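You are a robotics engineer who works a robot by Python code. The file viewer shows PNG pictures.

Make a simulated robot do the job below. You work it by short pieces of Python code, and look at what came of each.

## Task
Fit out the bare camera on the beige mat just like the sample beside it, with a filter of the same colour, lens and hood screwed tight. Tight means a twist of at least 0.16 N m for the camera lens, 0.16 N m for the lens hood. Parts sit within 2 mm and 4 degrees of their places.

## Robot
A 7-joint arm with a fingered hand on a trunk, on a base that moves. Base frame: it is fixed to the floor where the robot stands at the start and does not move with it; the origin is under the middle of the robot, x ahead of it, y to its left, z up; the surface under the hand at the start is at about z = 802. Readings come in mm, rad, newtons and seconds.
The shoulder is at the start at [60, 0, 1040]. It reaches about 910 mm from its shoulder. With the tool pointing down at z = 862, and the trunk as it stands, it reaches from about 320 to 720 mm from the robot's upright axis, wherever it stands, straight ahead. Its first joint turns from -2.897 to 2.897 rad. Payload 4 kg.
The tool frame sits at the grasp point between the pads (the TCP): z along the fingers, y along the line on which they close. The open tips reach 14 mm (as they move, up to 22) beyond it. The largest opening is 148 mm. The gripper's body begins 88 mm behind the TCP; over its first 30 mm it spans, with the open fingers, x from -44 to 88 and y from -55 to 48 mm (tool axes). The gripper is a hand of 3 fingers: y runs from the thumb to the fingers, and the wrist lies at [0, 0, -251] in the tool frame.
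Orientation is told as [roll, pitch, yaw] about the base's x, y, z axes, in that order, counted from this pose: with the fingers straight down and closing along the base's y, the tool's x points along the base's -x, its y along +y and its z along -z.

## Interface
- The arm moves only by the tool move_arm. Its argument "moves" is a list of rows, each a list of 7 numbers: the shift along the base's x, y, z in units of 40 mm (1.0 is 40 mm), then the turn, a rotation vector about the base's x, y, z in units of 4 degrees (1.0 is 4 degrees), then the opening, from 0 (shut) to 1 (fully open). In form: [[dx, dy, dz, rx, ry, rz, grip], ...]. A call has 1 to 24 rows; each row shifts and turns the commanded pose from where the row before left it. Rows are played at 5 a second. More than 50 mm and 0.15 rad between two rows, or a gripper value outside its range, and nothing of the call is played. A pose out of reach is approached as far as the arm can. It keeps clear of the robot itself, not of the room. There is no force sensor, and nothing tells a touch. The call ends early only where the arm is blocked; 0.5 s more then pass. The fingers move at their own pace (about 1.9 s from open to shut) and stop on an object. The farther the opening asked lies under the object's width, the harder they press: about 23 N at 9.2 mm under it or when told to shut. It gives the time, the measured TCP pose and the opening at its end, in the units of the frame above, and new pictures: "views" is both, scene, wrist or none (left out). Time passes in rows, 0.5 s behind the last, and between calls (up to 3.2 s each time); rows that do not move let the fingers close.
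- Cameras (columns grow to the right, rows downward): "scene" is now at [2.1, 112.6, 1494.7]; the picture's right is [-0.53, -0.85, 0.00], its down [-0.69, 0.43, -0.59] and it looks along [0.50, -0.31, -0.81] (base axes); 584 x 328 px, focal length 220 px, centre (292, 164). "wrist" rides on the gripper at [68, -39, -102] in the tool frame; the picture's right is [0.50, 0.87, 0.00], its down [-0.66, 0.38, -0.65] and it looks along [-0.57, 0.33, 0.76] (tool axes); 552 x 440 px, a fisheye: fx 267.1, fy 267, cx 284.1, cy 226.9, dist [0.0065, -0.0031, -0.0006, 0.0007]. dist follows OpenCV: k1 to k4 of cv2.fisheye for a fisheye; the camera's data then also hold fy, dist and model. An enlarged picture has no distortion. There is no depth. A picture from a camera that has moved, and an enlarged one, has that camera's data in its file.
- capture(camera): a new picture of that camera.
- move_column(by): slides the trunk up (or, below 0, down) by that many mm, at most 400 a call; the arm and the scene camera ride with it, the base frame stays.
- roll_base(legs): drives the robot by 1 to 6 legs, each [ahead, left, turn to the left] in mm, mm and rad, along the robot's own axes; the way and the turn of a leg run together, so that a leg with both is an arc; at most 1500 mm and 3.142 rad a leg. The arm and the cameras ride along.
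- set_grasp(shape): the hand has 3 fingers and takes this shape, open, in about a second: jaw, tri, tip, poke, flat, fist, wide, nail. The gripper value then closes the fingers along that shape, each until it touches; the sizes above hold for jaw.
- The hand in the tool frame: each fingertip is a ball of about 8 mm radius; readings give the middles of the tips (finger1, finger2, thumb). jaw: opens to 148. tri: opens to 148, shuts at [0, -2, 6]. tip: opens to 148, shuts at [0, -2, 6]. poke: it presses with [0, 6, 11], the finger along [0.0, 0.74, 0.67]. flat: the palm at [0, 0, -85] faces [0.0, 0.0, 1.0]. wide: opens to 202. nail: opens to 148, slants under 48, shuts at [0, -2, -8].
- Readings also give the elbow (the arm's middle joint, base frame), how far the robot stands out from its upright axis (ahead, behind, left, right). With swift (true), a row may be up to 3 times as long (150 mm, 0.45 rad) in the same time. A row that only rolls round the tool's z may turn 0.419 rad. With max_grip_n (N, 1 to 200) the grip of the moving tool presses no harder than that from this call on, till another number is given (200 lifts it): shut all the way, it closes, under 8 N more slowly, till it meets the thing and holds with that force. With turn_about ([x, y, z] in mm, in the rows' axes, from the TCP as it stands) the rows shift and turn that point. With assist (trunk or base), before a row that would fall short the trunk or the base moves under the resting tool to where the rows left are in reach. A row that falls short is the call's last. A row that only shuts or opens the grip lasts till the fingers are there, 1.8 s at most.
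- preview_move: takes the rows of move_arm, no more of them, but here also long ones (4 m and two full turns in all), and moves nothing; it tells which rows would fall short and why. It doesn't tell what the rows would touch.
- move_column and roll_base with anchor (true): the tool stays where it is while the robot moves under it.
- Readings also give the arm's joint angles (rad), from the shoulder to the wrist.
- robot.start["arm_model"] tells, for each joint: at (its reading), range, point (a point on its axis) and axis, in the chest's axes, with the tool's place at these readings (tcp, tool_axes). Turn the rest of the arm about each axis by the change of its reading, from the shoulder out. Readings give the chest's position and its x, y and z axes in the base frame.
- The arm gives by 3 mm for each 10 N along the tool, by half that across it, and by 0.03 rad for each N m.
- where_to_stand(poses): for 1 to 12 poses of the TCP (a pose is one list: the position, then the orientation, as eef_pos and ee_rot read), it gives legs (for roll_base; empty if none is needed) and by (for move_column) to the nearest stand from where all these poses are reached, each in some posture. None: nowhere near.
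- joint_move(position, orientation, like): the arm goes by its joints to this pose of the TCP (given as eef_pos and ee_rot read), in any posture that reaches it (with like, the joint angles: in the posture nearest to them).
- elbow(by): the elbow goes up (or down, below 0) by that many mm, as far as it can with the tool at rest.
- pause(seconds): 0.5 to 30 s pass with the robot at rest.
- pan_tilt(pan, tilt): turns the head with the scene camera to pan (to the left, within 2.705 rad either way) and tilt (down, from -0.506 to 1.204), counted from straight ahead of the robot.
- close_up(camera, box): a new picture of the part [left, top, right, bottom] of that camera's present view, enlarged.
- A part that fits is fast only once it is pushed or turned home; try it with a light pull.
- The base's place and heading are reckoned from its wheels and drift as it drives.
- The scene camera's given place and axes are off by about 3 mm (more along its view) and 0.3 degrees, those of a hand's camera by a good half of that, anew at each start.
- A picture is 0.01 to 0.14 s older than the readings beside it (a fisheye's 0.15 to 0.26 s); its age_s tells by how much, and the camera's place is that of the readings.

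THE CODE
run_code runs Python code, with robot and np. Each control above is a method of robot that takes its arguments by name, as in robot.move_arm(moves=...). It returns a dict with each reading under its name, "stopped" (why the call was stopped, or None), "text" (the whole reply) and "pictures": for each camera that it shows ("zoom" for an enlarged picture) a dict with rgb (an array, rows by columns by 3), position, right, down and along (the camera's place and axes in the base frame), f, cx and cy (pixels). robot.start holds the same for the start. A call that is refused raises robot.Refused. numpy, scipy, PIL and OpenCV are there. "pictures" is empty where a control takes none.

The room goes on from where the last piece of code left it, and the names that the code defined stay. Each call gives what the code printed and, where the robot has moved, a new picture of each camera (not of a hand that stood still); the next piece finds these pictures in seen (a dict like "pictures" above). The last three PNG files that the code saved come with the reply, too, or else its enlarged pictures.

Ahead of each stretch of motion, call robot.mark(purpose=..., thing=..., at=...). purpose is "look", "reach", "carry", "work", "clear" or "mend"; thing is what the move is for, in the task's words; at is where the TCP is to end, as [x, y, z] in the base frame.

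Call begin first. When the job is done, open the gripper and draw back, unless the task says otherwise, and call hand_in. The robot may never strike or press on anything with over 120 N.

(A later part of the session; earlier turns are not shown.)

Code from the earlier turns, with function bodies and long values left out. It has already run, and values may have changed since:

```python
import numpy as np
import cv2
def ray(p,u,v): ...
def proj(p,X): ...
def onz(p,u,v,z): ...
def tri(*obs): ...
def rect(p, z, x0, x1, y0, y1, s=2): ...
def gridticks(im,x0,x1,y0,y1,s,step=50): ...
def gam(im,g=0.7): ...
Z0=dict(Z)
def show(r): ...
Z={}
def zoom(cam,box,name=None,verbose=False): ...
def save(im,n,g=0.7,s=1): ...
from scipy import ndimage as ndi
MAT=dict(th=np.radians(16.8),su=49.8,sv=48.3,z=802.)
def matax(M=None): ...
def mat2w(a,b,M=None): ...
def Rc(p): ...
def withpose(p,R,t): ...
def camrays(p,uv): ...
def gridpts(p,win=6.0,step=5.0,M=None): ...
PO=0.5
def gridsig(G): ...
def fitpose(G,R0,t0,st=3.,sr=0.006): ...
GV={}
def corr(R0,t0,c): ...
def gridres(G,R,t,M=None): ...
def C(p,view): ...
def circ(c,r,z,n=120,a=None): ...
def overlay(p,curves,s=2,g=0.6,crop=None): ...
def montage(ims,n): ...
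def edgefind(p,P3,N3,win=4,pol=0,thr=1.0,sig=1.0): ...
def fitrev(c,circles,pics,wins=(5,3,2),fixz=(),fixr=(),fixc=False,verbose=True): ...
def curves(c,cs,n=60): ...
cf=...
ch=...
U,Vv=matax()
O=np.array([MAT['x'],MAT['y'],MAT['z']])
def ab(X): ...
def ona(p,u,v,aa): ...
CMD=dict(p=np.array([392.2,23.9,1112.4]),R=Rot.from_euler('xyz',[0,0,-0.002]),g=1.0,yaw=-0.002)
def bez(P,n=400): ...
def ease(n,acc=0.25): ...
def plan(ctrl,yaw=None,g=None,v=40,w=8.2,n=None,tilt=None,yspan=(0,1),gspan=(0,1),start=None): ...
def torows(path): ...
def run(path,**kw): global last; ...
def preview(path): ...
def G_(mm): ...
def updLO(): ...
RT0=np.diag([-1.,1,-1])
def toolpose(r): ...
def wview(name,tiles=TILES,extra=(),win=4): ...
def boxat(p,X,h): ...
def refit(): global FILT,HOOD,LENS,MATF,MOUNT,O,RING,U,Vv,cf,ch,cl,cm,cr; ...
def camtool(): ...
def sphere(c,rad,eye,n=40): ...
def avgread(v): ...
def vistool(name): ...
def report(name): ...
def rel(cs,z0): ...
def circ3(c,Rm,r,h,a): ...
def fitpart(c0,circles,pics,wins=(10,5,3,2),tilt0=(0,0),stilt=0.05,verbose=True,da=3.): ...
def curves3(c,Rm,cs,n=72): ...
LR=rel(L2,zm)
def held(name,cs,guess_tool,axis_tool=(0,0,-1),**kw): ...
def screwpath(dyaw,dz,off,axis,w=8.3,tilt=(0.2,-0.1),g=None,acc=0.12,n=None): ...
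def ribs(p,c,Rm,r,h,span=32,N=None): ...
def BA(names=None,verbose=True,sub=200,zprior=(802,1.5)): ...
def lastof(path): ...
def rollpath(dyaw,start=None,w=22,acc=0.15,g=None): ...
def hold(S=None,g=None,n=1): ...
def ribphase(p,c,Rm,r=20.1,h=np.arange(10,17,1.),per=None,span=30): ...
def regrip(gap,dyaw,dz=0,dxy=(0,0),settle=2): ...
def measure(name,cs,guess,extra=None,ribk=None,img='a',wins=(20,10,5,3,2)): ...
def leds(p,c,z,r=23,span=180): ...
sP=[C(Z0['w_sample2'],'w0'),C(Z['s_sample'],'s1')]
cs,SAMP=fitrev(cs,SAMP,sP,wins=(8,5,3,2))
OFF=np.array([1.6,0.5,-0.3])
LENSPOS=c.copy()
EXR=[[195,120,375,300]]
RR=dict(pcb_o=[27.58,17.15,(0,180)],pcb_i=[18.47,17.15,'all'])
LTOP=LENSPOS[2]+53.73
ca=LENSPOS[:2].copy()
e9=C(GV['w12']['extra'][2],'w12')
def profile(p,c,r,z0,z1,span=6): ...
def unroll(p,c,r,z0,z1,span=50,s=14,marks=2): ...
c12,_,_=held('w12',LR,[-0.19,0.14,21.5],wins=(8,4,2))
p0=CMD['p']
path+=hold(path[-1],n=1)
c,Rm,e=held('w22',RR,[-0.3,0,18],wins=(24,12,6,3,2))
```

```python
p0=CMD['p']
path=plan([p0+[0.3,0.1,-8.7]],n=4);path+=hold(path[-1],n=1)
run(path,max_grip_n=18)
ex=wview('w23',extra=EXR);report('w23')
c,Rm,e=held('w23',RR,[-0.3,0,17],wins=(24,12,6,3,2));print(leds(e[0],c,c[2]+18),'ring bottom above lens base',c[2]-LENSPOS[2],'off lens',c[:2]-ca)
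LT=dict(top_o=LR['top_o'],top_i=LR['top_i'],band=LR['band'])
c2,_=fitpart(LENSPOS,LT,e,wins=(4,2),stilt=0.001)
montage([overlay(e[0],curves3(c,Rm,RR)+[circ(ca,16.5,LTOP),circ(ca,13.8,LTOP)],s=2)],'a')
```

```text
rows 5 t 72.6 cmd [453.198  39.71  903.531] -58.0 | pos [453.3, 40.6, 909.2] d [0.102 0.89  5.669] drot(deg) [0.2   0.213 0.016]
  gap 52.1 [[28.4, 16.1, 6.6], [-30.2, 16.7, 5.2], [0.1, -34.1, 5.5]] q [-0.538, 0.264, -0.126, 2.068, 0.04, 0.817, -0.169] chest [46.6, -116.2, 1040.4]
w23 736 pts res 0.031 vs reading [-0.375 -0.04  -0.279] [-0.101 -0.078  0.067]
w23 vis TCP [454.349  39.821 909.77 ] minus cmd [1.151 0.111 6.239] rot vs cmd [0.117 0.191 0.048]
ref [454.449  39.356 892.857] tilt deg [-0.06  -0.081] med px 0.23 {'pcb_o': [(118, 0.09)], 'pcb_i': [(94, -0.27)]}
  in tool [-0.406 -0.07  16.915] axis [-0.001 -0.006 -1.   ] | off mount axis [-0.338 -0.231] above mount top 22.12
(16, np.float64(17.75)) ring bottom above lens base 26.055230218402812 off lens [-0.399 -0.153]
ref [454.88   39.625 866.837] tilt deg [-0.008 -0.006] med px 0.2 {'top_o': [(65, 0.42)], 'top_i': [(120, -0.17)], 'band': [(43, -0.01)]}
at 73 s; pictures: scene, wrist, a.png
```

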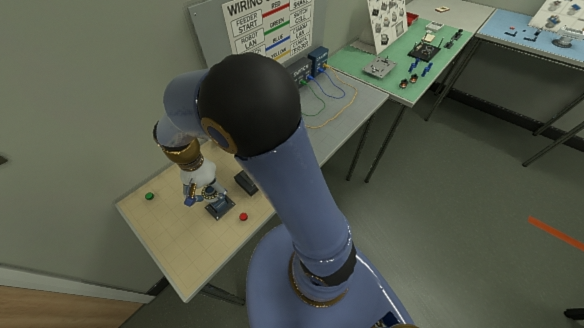

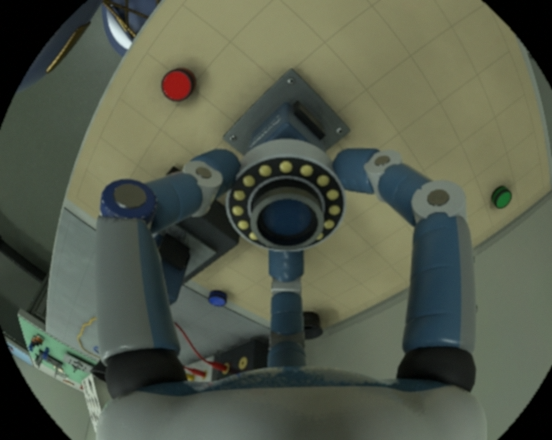

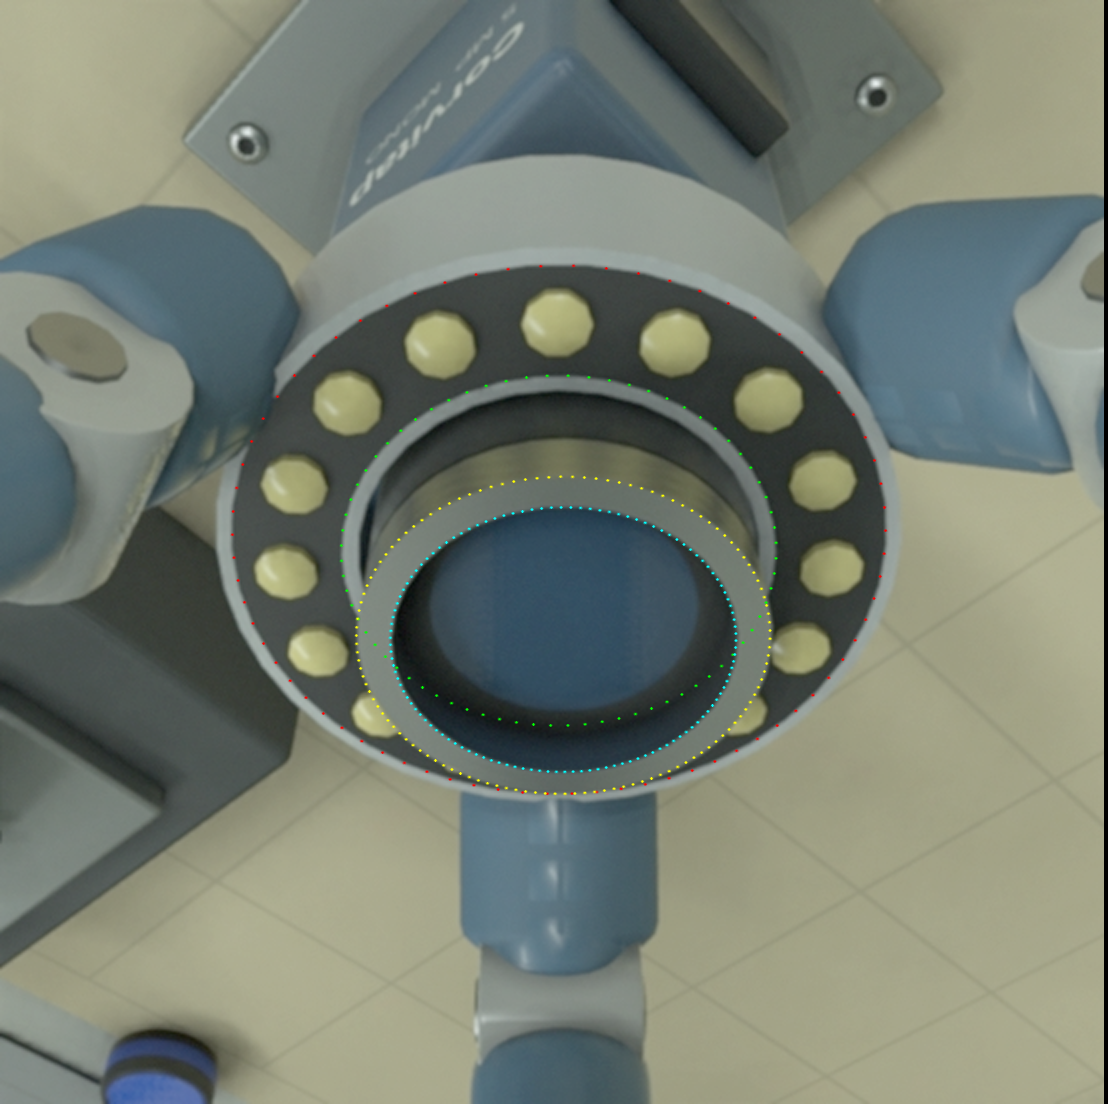

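```python
full=GV['w23']['full'];zm=MAT['z']
pf=C(zoom('wrist',boxat(full,np.r_[cf,zm+6],30)),'w23')
ph=C(zoom('wrist',boxat(full,np.r_[ch,zm+12],24)),'w23')
F2=dict(top_i=[11.36,zm+11.3,'all'],top_o=[13.1,zm+10.4,'far'],blk=[13.1,zm+7.5,(0,50)],bot=[12.8,zm,(0,60)])
fP=[pf,C(Z0['w_red'],'w0'),C(Z['w_red'],'w1'),C(Z['s_cam'],'s1')]
cf,F2=fitrev(cf,F2,fP,wins=(8,4,2),fixz=['bot'],fixr=['blk'])
pg=C(GV['w3']['extra'][0],'w3')
montage([overlay(pf,curves(cf,F2),s=1.5),unroll(pf,cf,13.1,zm-4,zm+16,s=24,marks=1),unroll(fP[3],cf,13.1,zm-4,zm+16,s=24,marks=1)],'a')
# far wall of the lens recess
def unroll_far(p,c,r,z0,z1,span=50,s=24):
    q=dict(p);a0=np.arctan2(p['position'][1]-c[1],p['position'][0]-c[0])+np.pi;a=a0+np.radians(np.linspace(-span,span,400));zs=np.arange(z1,z0,-1/s)
    uv=np.stack([proj(p,circ(c,r,z,a=a)) for z in zs]).astype(np.float32)-PO
    im=cv2.remap(gam(p['rgb'],0.4),uv[...,0],uv[...,1],cv2.INTER_CUBIC)
    for z in np.arange(np.ceil(z0),z1,1):
        y=int(round((z1-z)*s));cv2.line(im,(0,y),(30,y),(255,255,0),1);cv2.line(im,(194,y),(206,y),(255,0,0),1);cv2.putText(im,'%d'%z,(32,y+4),0,0.4,(255,255,0),1)
    return im
montage([unroll_far(C(GV['w12']['extra'][0],'w12'),c12,13.79,906,924),unroll_far(e[0],ca,13.79,906,924),gam(ph['rgb'],0.6)],'b');print(LTOP,zm)
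```

```text
centre [375.449 -11.864] {'top_i': [11.36, 813.41], 'top_o': [13.15, 812.31], 'blk': [13.1, 808.91], 'bot': [12.56, 801.94]} med px 0.18 n 675
920.531346433511 801.9415469918392
at 73 s; pictures: a.png, b.png
```

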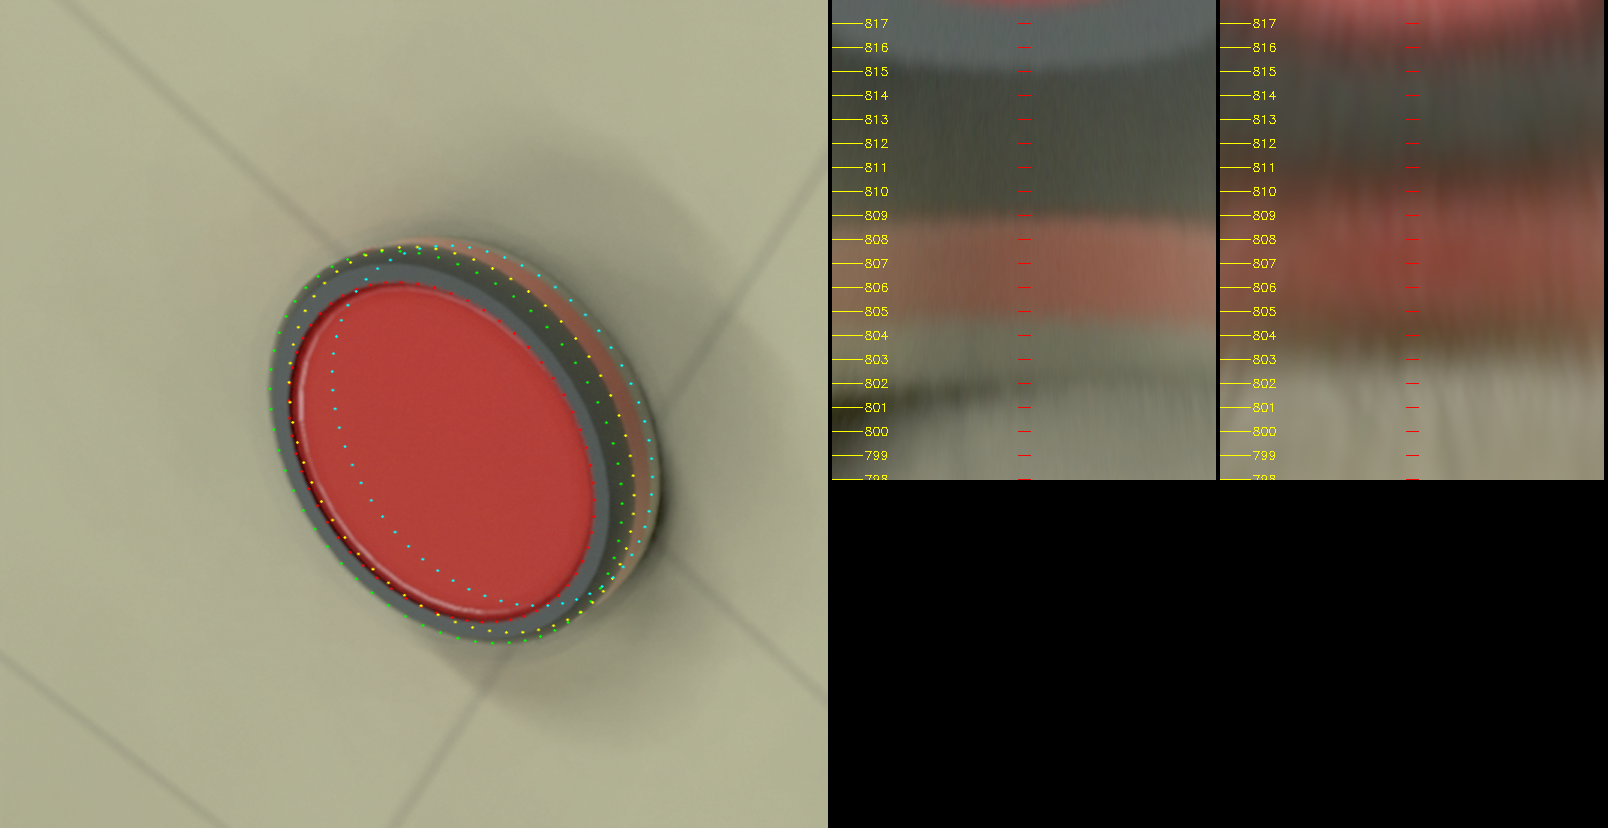

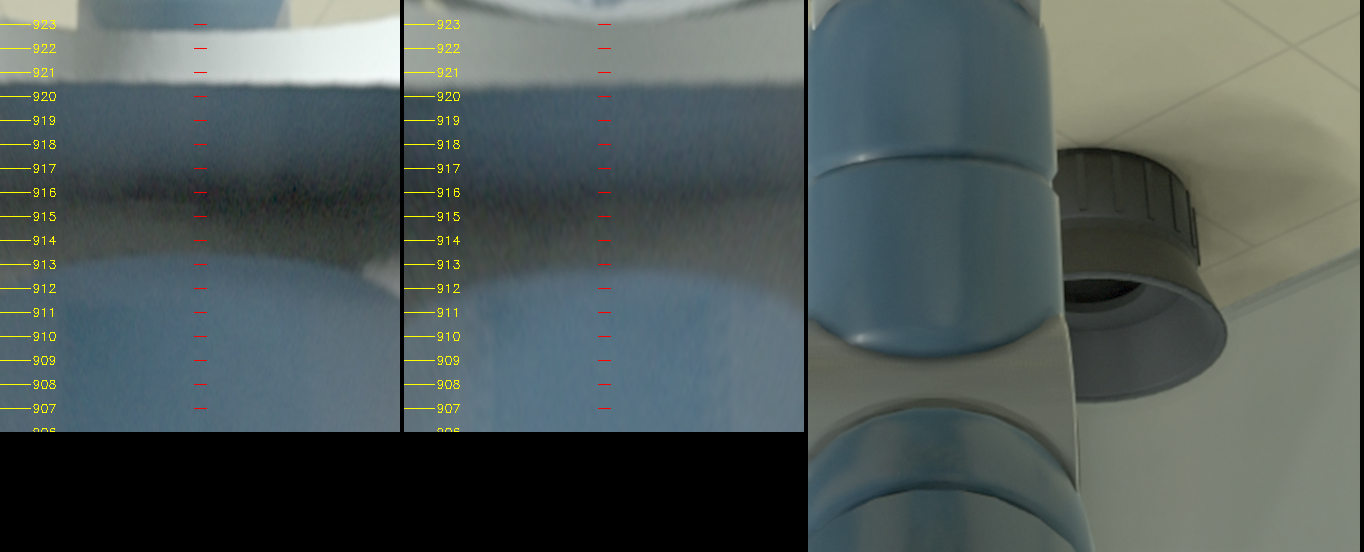

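```python
def handpts(S):
    p,R,g,_=S;rt=g*74+8;Rt=R.as_matrix()@RT0;pts=[]
    rk=56+0.3*(rt-20);chain=np.array([[38,-82],[rk,-30],[rt+max(0,(rk-rt))*0.5,-4],[rt,6]])
    for th in (30,150,270):
        u=np.array([np.cos(np.radians(th)),np.sin(np.radians(th))])
        for a,b in zip(chain[:-1],chain[1:]):
            for s in np.linspace(0,1,5): q=a+(b-a)*s;pts.append([*(u*q[0]),q[1],11.5])
    for th in range(0,360,20):
        for z in (-98,-115,-130): pts.append([42*np.cos(np.radians(th)),42*np.sin(np.radians(th)),z,12])
    pts.append([72,-41,-108,22])
    pts=np.array(pts);return p+OFF+pts[:,:3]@Rt.T,pts[:,3]
def dcyl(P,c,r,z1):
    dr=np.linalg.norm(P[:,:2]-c,axis=1)-r;dz=P[:,2]-z1;return np.where((dr<0)&(dz<0),np.maximum(dr,dz),np.hypot(np.maximum(dr,0),np.maximum(dz,0)))
def dbox(P,c,h,th,z1):
    d=P[:,:2]-c;q=np.abs(np.stack([d@[np.cos(th),np.sin(th)],d@[-np.sin(th),np.cos(th)]],1))-h;q=np.c_[q,P[:,2]-z1];return np.linalg.norm(np.maximum(q,0),axis=1)+np.minimum(q.max(1),0)
def mw(a,b): return (O+U*a+Vv*b)[:2]
OBS={'lens':lambda P:dcyl(P,ca,16.5,920.6),'ring':lambda P:dcyl(P,ca,29,912),'body':lambda P:dbox(P,ca,[19.5,26],MAT['th'],863),
     'sample':lambda P:dcyl(P,cs,29,977),'pedestal':lambda P:dbox(P,cs,[48,60],np.radians(14.5),839),
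     'wall':lambda P:478-(P-O)@U,'board':lambda P:dbox(P,mw(465,-242),[14,200],MAT['th'],1270),'feeder':lambda P:dbox(P,mw(425,-255),[45,200],MAT['th'],880)}
def check(path):
    out={k:1e9 for k in OBS};prev=(CMD['p'],CMD['R'],CMD['g'],CMD['yaw'])
    for S in path:
        for s in (0.33,0.66,1):
            T=(prev[0]+(S[0]-prev[0])*s,S[1] if s>0.5 else prev[1],prev[2]+(S[2]-prev[2])*s,0);P,rad=handpts(T)
            for k,f in OBS.items(): out[k]=min(out[k],float((f(P)-rad).min()))
        prev=S
    print({k:round(v,1) for k,v in out.items()})
p0=CMD['p'];tg=np.r_[cf,MAT['z']+18]-OFF
A=plan([p0+[0,0,5]],n=1);A+=hold(A[-1],g=G_(72))
B=plan([p0+[0,0,60],p0+[0,0,75],np.r_[tg[:2],985],np.r_[tg[:2],960],np.r_[tg[:2],930],np.r_[tg[:2],900],tg],yaw=-40,g=G_(42),v=30,start=A[-1],yspan=(0.1,0.6),gspan=(0.25,0.8),tilt=(0,0))
print(np.array([q[0] for q in B]))
sv=dict(CMD);CMD.update(p=B[0][0],g=B[0][2]);check(B[1:]);check(B[3:]);CMD.update(sv)
print(robot.preview_move(moves=torows(A+B))['text'])
s1=C(Z['s_sample'],'s1');print([ab(onz(s1,u/2,v/2,MAT['z'])) for u,v in ((560,641),(826,416),(385,475))],ab(cs))
```

```text
[[453.192  39.706 913.403]
 [452.76   39.422 928.005]
 [446.922  35.591 951.067]
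 [426.957  22.488 966.72 ]
 [402.782   6.623 966.354]
 [383.174  -6.245 949.972]
 [375.548 -11.249 922.475]
 [374.044 -12.236 893.315]
 [373.859 -12.358 864.087]
 [373.849 -12.364 839.728]
 [373.849 -12.364 825.113]
 [373.849 -12.364 820.242]]
{'lens': 15.4, 'ring': 3.1, 'body': 21.2, 'sample': 61.3, 'pedestal': 30.6, 'wall': 240.7, 'board': 298.7, 'feeder': 270.7}
{'lens': 11.7, 'ring': 5.0, 'body': 21.2, 'sample': 61.3, 'pedestal': 30.6, 'wall': 250.5, 'board': 304.0, 'feeder': 277.3}
every row is in reach
fingertips at the last pose, as now bent (base frame): [[364.0, 18.0, 815.0], [409.0, -18.0, 816.0], [353.0, -38.0, 815.0]]
[array([129.4, 120.7, 801.9]), array([124.5,   2.5, 801.9]), array([220. , 117.4, 801.9])] [170.   60.5   0. ]
at 73 s; pictures: scene, wrist
```

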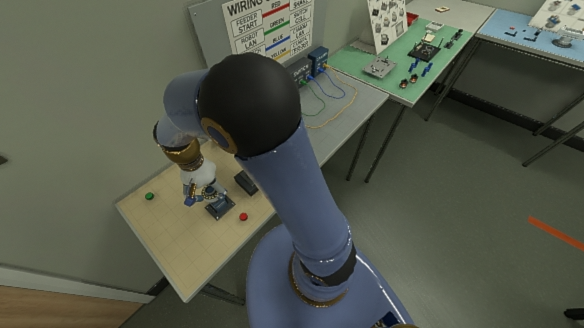

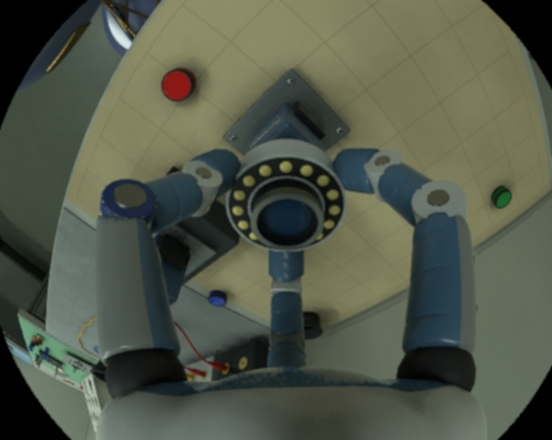

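```python
robot.mark(purpose='clear',thing='ring light',at=[454.8,39.6,910])
run(A,max_grip_n=5)
ex=wview('w24',extra=EXR)
c,Rm,e=held('w24',RR,[-0.3,0,17.5],wins=(24,12,6,3,2));print(leds(e[0],c,c[2]+18),'ring bottom above lens base',c[2]-LENSPOS[2],'off lens',c[:2]-ca)
robot.mark(purpose='reach',thing='red filter',at=[375.4,-11.9,817])
run(B+hold(B[-1],n=1))
EXF=[[225,125,345,245]]
ex=wview('w25',extra=EXF);report('w25')
FR=rel({k:F2[k] for k in ('top_i','top_o')},MAT['z'])
c,Rm,e=held('w25',FR,[0,0,18],wins=(24,12,6,3,2),stilt=0.005);print(c[:2]-cf,c[2]-MAT['z'])
montage([overlay(e[0],curves3(c,Rm,FR),s=2)],'a')
```

```text
rows 2 t 73.9 cmd [453.198  39.71  908.531] -58.0 | pos [453.3, 40.7, 909.0] d [0.102 0.99  0.469] drot(deg) [0.072 0.2   0.015]
  gap 71.3 [[38.5, 22.3, 6.4], [-38.6, 20.4, 5.9], [-0.4, -44.1, 6.0]] q [-0.539, 0.262, -0.126, 2.068, 0.038, 0.82, -0.166] chest [48.2, -116.9, 1040.0]
w24 736 pts res 0.031 vs reading [-1.693  0.27  -0.728] [-0.015  0.042  0.106]
ref [454.429  39.354 892.909] tilt deg [-0.006 -0.029] med px 0.22 {'pcb_o': [(120, 0.08)], 'pcb_i': [(97, -0.29)]}
  in tool [-0.447 -0.242 16.407] axis [-0.003 -0.008 -1.   ] | off mount axis [-0.359 -0.233] above mount top 22.17
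(16, np.float64(17.73)) ring bottom above lens base 26.107852811384305 off lens [-0.419 -0.155]
rows 13 t 77.0 cmd [373.849 -12.364 820.242] -40.0 | pos [374.0, -13.6, 821.5] d [ 0.151 -1.236  1.258] drot(deg) [ 0.044 -0.037 -0.164]
  gap 42.3 [[24.4, 14.7, 6.0], [-25.2, 15.6, 6.0], [0.5, -28.3, 5.8]] q [-0.515, 0.272, -0.157, 2.468, 0.103, 0.405, -0.6] chest [48.2, -116.9, 1040.4]
w25 204 pts res 0.019 vs reading [-1.488  0.199 -0.123] [-0.038  0.011  0.054]
w25 vis TCP [374.445 -14.054 821.531] minus cmd [ 0.595 -1.689  1.29 ] rot vs cmd [-0.089 -0.026 -0.021]
ref [373.152 -10.449 805.976] tilt deg [3.675 0.033] med px 0.32 {'top_i': [(95, 0.04)], 'top_o': [(26, -0.1)]}
  in tool [ 3.329  1.944 15.549] axis [-0.043 -0.05  -0.998] | off mount axis [-81.635 -50.036] above mount top -64.76
[-2.297  1.416] 4.034336091783302
at 77 s; pictures: scene, wrist, a.png
```

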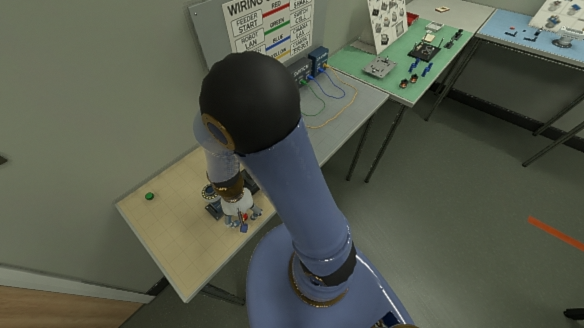

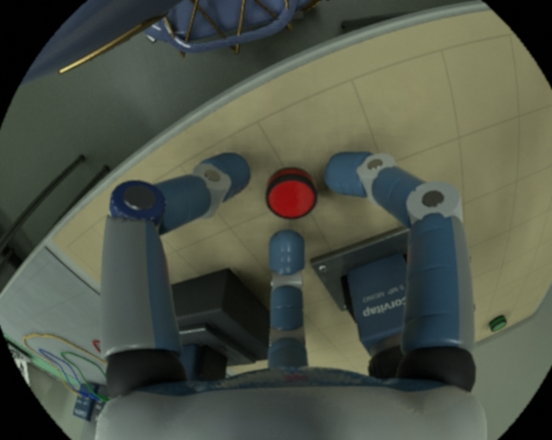

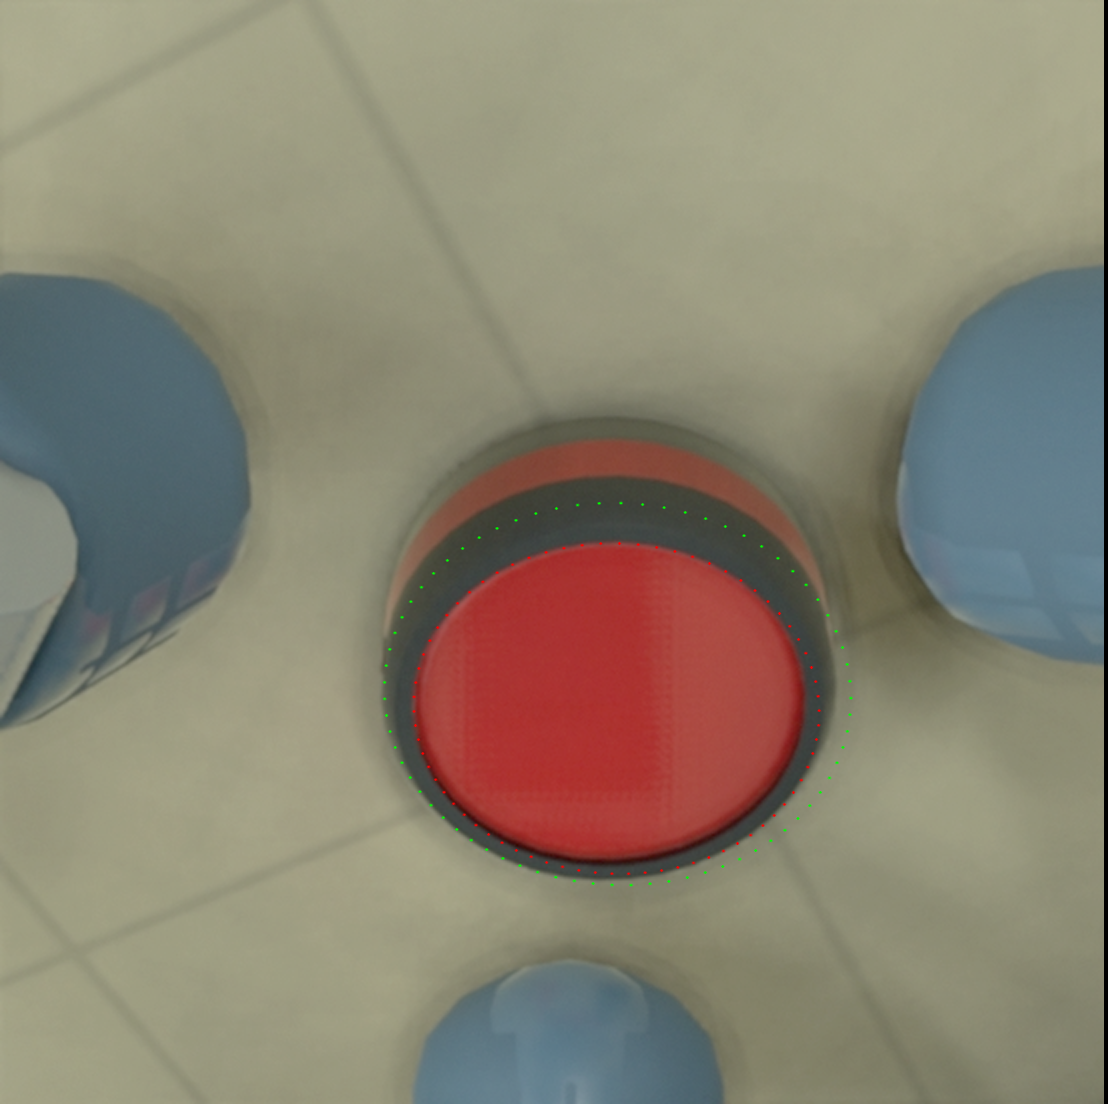

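```python
zm=MAT['z']
F3=dict(top_i=[11.36,zm+11.45,'all'],top_o=[13.1,zm+10.4,(115,180)],blk=[13.15,zm+7.0,(0,50)],red=[13.15,zm+2.8,(0,45)])
cf,F3=fitrev(cf,F3,[e[0],pf],wins=(6,4,2),fixr=['blk','red'])
FR=rel(F3,zm)
c,Rm=fitpart(np.r_[cf,zm],FR,e,wins=(4,2))
im0=overlay(e[0],curves3(c,Rm,FR),s=1.5)
Rt,pt=vistool('w25');d=np.r_[cf,zm+14.9]-pt;print(d)
p0=CMD['p']
path=plan([p0+d*[1,1,0.3],p0+d],n=2);path+=hold(path[-1],g=0,n=4)
run(path,max_grip_n=5)
ex=wview('w26',extra=EXF);report('w26')
Rt,pt=vistool('w26')
c,Rm,e=held('w26',FR,[0,0,pt[2]-zm],wins=(12,6,3,2));print(c[:2]-cf,c[2]-zm)
montage([im0,overlay(e[0],curves3(c,Rm,FR),s=1.5)],'a')
save(zoom('scene',[205,190,275,240]),'b',0.6,2)
```

```text
centre [375.465 -11.8  ] {'top_i': [11.35, 813.54], 'top_o': [12.88, 813.03], 'blk': [13.15, 809.27], 'red': [13.15, 805.16]} med px 0.23 n 337
ref [375.634 -11.835 801.781] tilt deg [ 0.002 -0.331] med px 0.19 {'top_i': [(106, 0.15)], 'top_o': [(44, -0.2)], 'blk': [(34, -0.32)], 'red': [(30, -0.03)]}
[ 1.021  2.253 -4.69 ]
rows 6 t 79.3 cmd [374.87  -10.111 815.552] -40.0 | pos [374.9, -11.8, 816.6] d [ 0.03  -1.689  1.048] drot(deg) [-0.03  -0.125 -0.164]
  gap 23.2 [[17.4, 9.2, 6.1], [-16.9, 10.2, 5.8], [-0.3, -17.7, 5.6]] q [-0.517, 0.29, -0.152, 2.463, 0.108, 0.391, -0.597] chest [48.2, -116.9, 1040.4]
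w26 201 pts res 0.014 vs reading [-1.917  0.53  -0.681] [-0.063 -0.012 -0.07 ]
w26 vis TCP [375.889 -11.347 817.205] minus cmd [ 1.02  -1.235  1.653] rot vs cmd [-0.082 -0.125 -0.051]
ref [376.365 -10.555 801.878] tilt deg [-0.161 -0.521] med px 0.2 {'top_i': [(112, 0.13)], 'top_o': [(39, -0.57)], 'blk': [(29, -0.36)], 'red': [(29, 0.02)]}
  in tool [ 0.185  0.907 15.326] axis [ 0.006 -0.003 -1.   ] | off mount axis [-78.422 -50.143] above mount top -68.86
[0.9   1.245] -0.06327649522802403
at 79 s; pictures: scene, wrist, a.png, b.png
```

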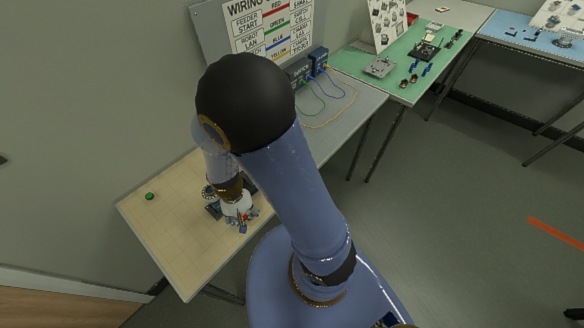

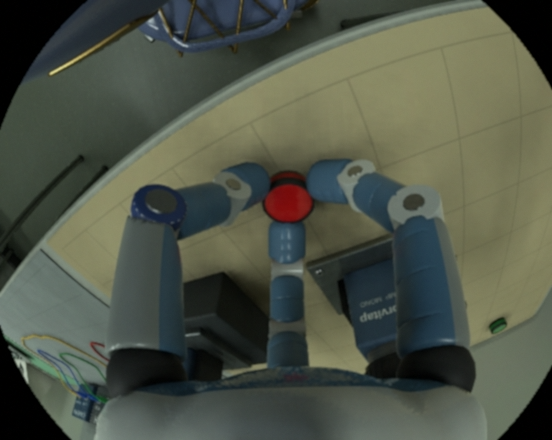

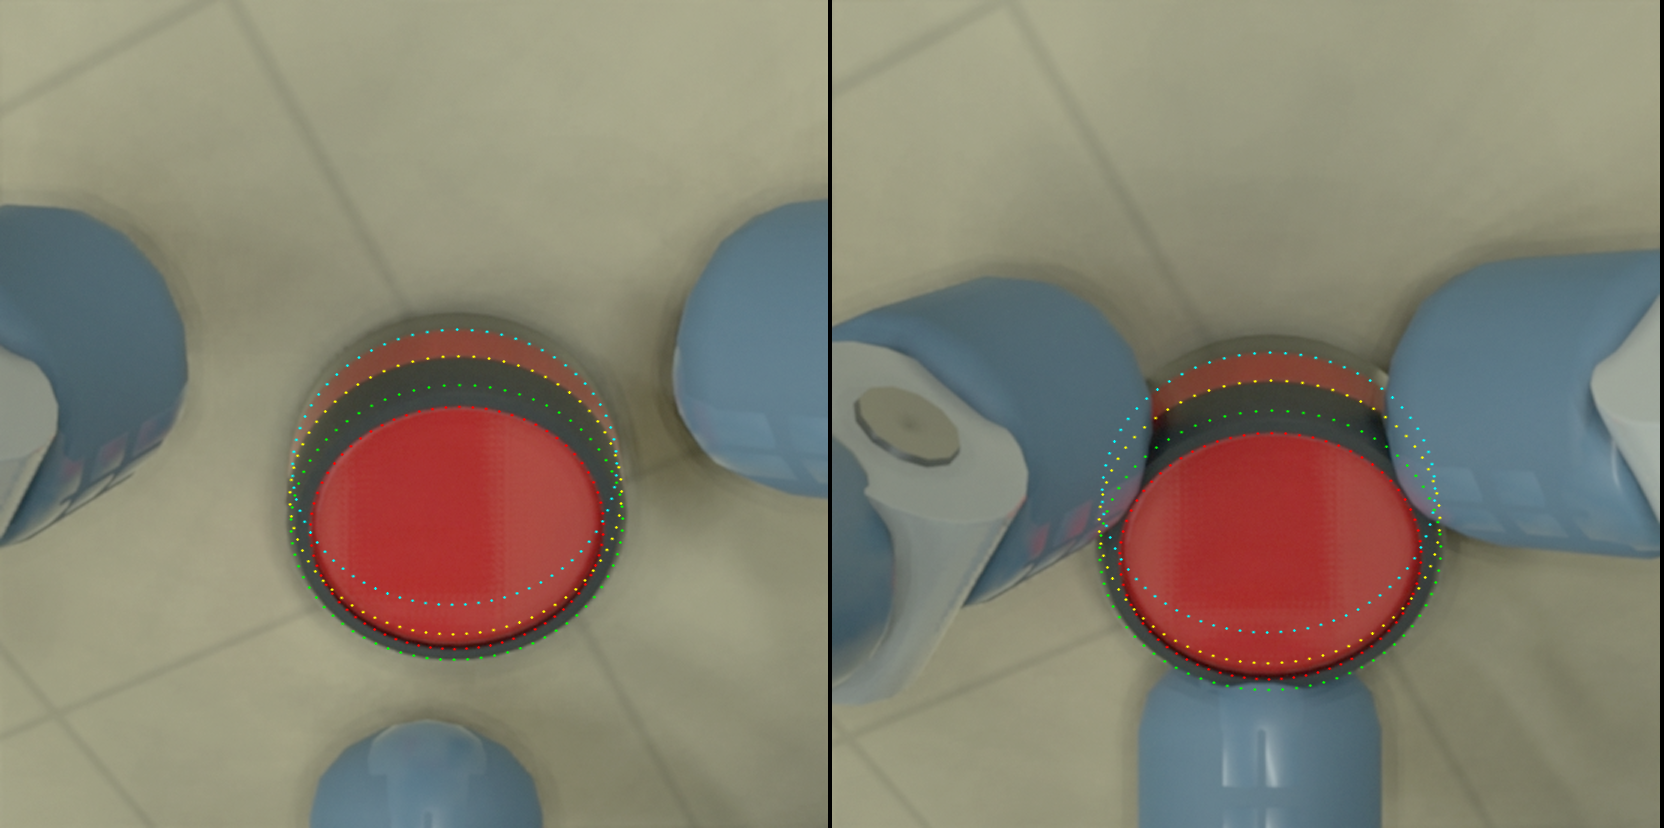

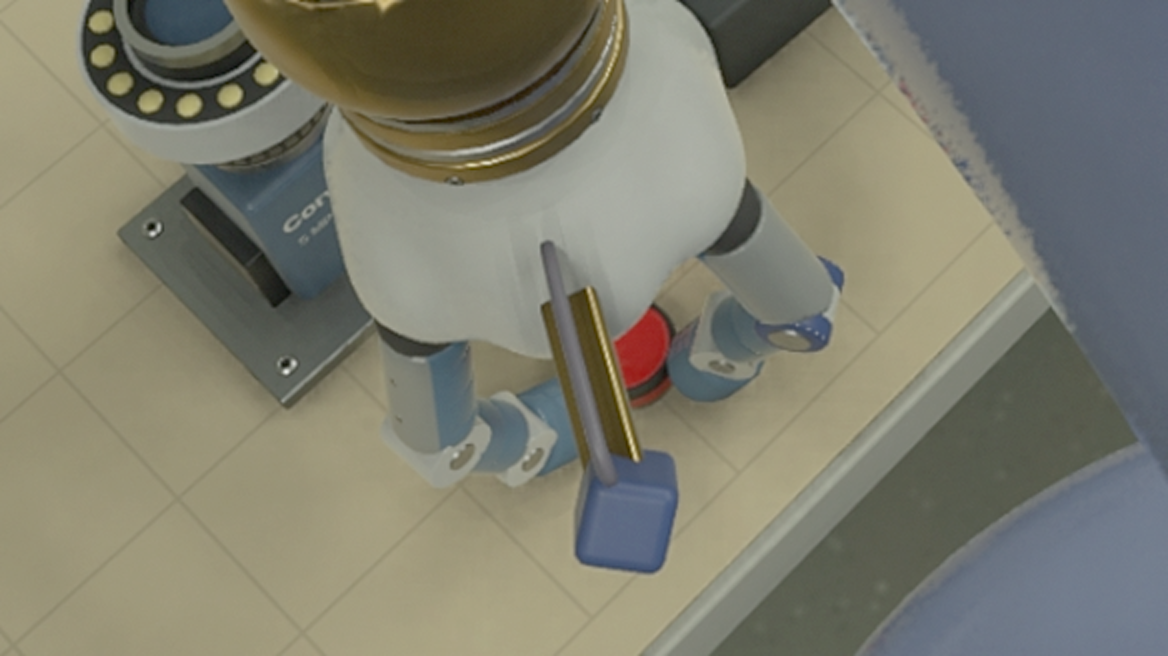

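```python
p0=CMD['p']
robot.mark(purpose='carry',thing='red filter',at=[float(ca[0]),float(ca[1]),933])
path=[(p0+[0,0,z],CMD['R'],0.0,CMD['yaw']) for z in (2,7,15)]
run(path)
ex=wview('w27',extra=EXF);report('w27')
c,Rm,e=held('w27',FR,[0.2,0.9,15.3],wins=(12,6,3,2));print(c[:2]-cf,c[2]-zm)
montage([overlay(e[0],curves3(c,Rm,FR),s=1.5)],'a')
```

```text
rows 3 t 80.3 cmd [374.87  -10.111 830.552] -40.0 | pos [376.7, -10.7, 832.1] d [ 1.83  -0.589  1.548] drot(deg) [ 0.044 -0.037 -0.164]
  gap 23.1 [[17.0, 9.6, 5.9], [-16.9, 10.2, 5.8], [-0.3, -17.7, 5.6]] q [-0.527, 0.246, -0.162, 2.454, 0.087, 0.445, -0.579] chest [48.1, -117.0, 1040.4]
w27 249 pts res 0.02 vs reading [-1.258  0.651 -4.042] [ 0.013 -0.109  0.08 ]
w27 vis TCP [376.962 -10.73  828.344] minus cmd [ 2.092 -0.619 -2.208] rot vs cmd [-0.059 -0.13  -0.007]
ref [377.571  -9.979 812.911] tilt deg [-0.045  0.015] med px 0.17 {'top_i': [(112, 0.1)], 'top_o': [(39, -0.29)], 'blk': [(28, -0.46)], 'red': [(29, 0.03)]}
  in tool [ 0.053  0.956 15.433] axis [-0.002  0.001 -1.   ] | off mount axis [-77.217 -49.566] above mount top -57.83
[2.105 1.821] 10.969771970300371
at 80 s; pictures: scene, wrist, a.png
```

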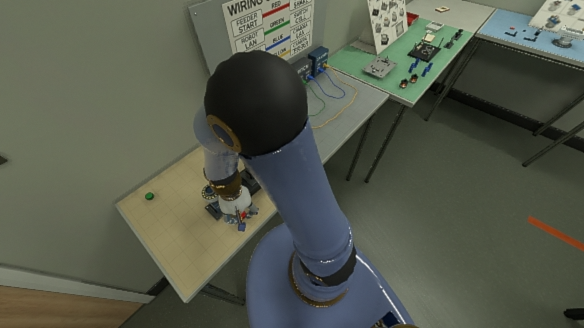

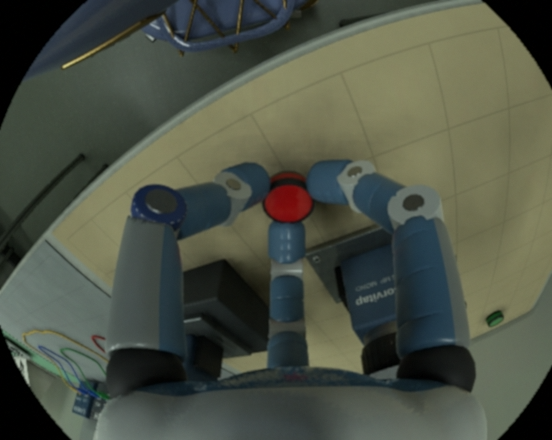

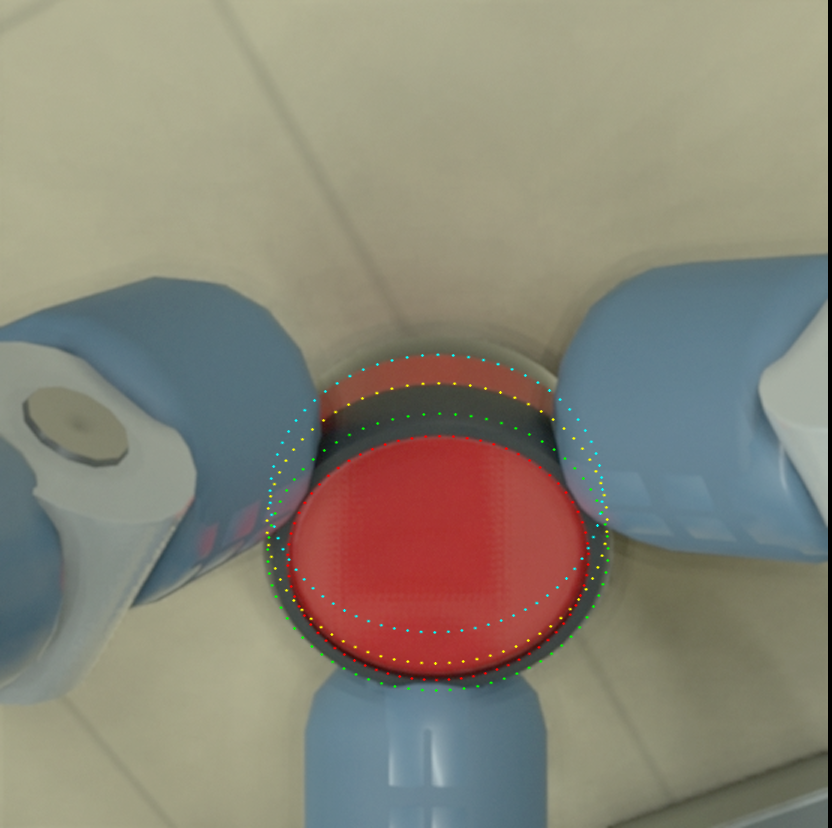

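```python
p0=CMD['p'];tg=np.r_[ca-[-0.05,0.95]-[1.6,0.35],LTOP+15.4+3.2]
B=plan([np.r_[p0[:2],900],np.r_[p0[:2],950],np.r_[p0[:2]+[10,6],990],np.r_[tg[:2]-[8,5],985],np.r_[tg[:2],960],tg],yaw=0,v=26,yspan=(0.45,0.95))
print(np.array([q[0] for q in B]));check(B)
path=B+hold(B[-1],n=1);run(path)
ex=wview('w28',extra=EXF);report('w28')
c,Rm,e=held('w28',FR,[0.05,0.95,15.4],wins=(12,6,3,2));print('off lens',c[:2]-ca,'above lens top',c[2]-LTOP)
montage([overlay(e[0],curves3(c,Rm,FR)+[circ(ca,16.5,LTOP),circ(ca,13.8,LTOP)],s=2)],'a')
```

```text
[[374.87  -10.111 834.058]
 [374.879 -10.106 844.578]
 [374.988 -10.04  862.11 ]
 [375.606  -9.664 884.889]
 [377.424  -8.555 907.575]
 [381.607  -5.994 929.806]
 [389.958  -0.868 950.29 ]
 [404.104   7.833 965.613]
 [422.668  19.275 971.364]
 [441.172  30.701 965.579]
 [451.047  36.812 952.792]
 [453.188  38.141 942.635]
 [453.298  38.21  939.131]]
{'lens': 0.7, 'ring': 9.3, 'body': 20.3, 'sample': 63.0, 'pedestal': 38.6, 'wall': 234.8, 'board': 318.8, 'feeder': 307.7}
rows 14 t 83.3 cmd [453.298  38.21  939.131] 0.0 | pos [452.9, 37.0, 939.0] d [-0.398 -1.21  -0.131] drot(deg) [-0.    -0.057 -0.057]
  gap 23.1 [[17.0, 9.6, 5.9], [-17.0, 9.7, 6.3], [-0.3, -17.7, 5.6]] q [-0.529, 0.204, -0.122, 2.04, 0.033, 0.899, -1.178] chest [48.1, -117.0, 1040.4]
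w28 907 pts res 0.027 vs reading [-0.019  0.194  1.518] [ 0.024 -0.2    0.009]
w28 vis TCP [454.711  38.21  941.404] minus cmd [1.413 0.001 2.273] rot vs cmd [ 0.047 -0.052 -0.056]
ref [454.628  39.183 926.072] tilt deg [-0.252  0.152] med px 0.21 {'top_i': [(105, 0.13)], 'top_o': [(37, -0.32)], 'blk': [(31, -0.62)], 'red': [(28, 0.11)]}
  in tool [ 0.098  0.96  15.333] axis [-0.004  0.005 -1.   ] | off mount axis [-0.159 -0.404] above mount top 55.33
off lens [-0.22  -0.326] above lens top 5.54024182485216
at 83 s; pictures: scene, wrist, a.png
```

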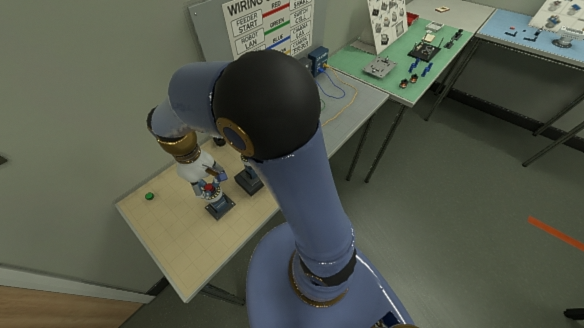

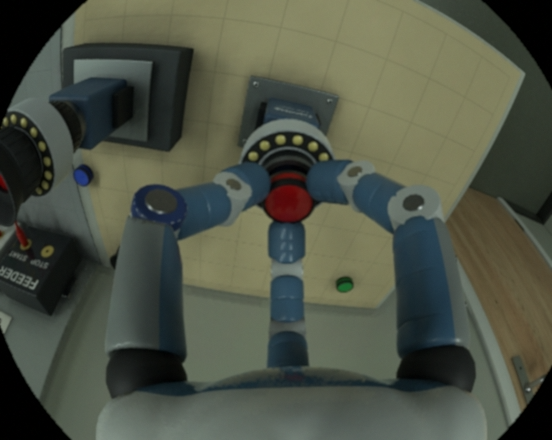

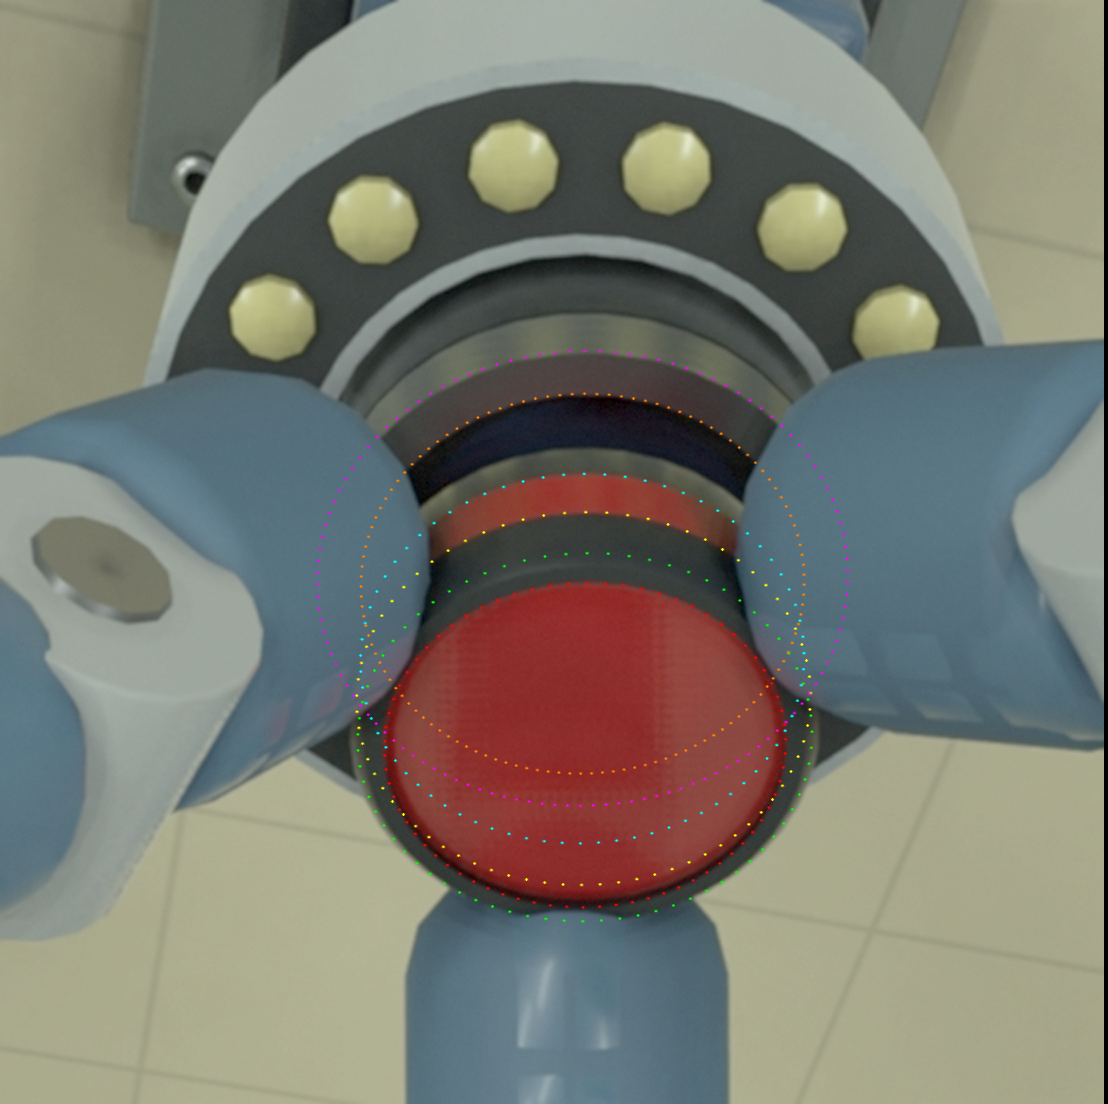

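```python
SZ=[C(zoom('wrist',b),'w28') for b in ([0,70,140,230],[0,110,90,230])]
p0=CMD['p'];d=np.array([0.2,0.3,0])
path=plan([p0+d+[0,0,-1.5],p0+d+[0,0,-3],p0+d+[0,0,-7.8]],n=4);path+=hold(path[-1],n=1);run(path)
ex=wview('w29',extra=EXF);report('w29')
FR2={k:FR[k] for k in ('top_i','top_o','blk')}
c,Rm,e=held('w29',FR2,[0.05,0.95,15.4],wins=(12,6,3,2));print('off lens',c[:2]-ca,'above lens top',c[2]-LTOP)
montage([overlay(e[0],curves3(c,Rm,FR2)+[circ(ca,16.5,LTOP),circ(ca,13.8,LTOP)],s=2)],'a')
montage([overlay(p,curves(cs,SAMP),s=1.5) for p in SZ],'b')
```

```text
rows 5 t 84.3 cmd [453.498  38.51  931.331] 0.0 | pos [454.3, 38.1, 934.7] d [ 0.802 -0.41   3.369] drot(deg) [-0.    -0.057 -0.057]
  gap 23.1 [[16.7, 8.8, 4.7], [-17.0, 9.7, 6.3], [-0.3, -17.7, 5.6]] q [-0.527, 0.215, -0.12, 2.044, 0.035, 0.883, -1.182] chest [48.0, -116.9, 1040.5]
w29 897 pts res 0.027 vs reading [-1.004  0.392  0.544] [ 0.066 -0.01   0.111]
w29 vis TCP [455.425  38.229 934.18 ] minus cmd [ 1.927 -0.28   2.849] rot vs cmd [ 0.054  0.001 -0.046]
ref [455.406  39.311 918.817] tilt deg [0.158 0.639] med px 0.23 {'top_i': [(110, 0.15)], 'top_o': [(34, -0.43)], 'blk': [(27, -0.51)]}
  in tool [ 0.019  1.067 15.364] axis [-0.011 -0.002 -1.   ] | off mount axis [ 0.619 -0.277] above mount top 48.08
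off lens [ 0.559 -0.199] above lens top -1.7143006801454703
at 84 s; pictures: scene, wrist, a.png, b.png
```

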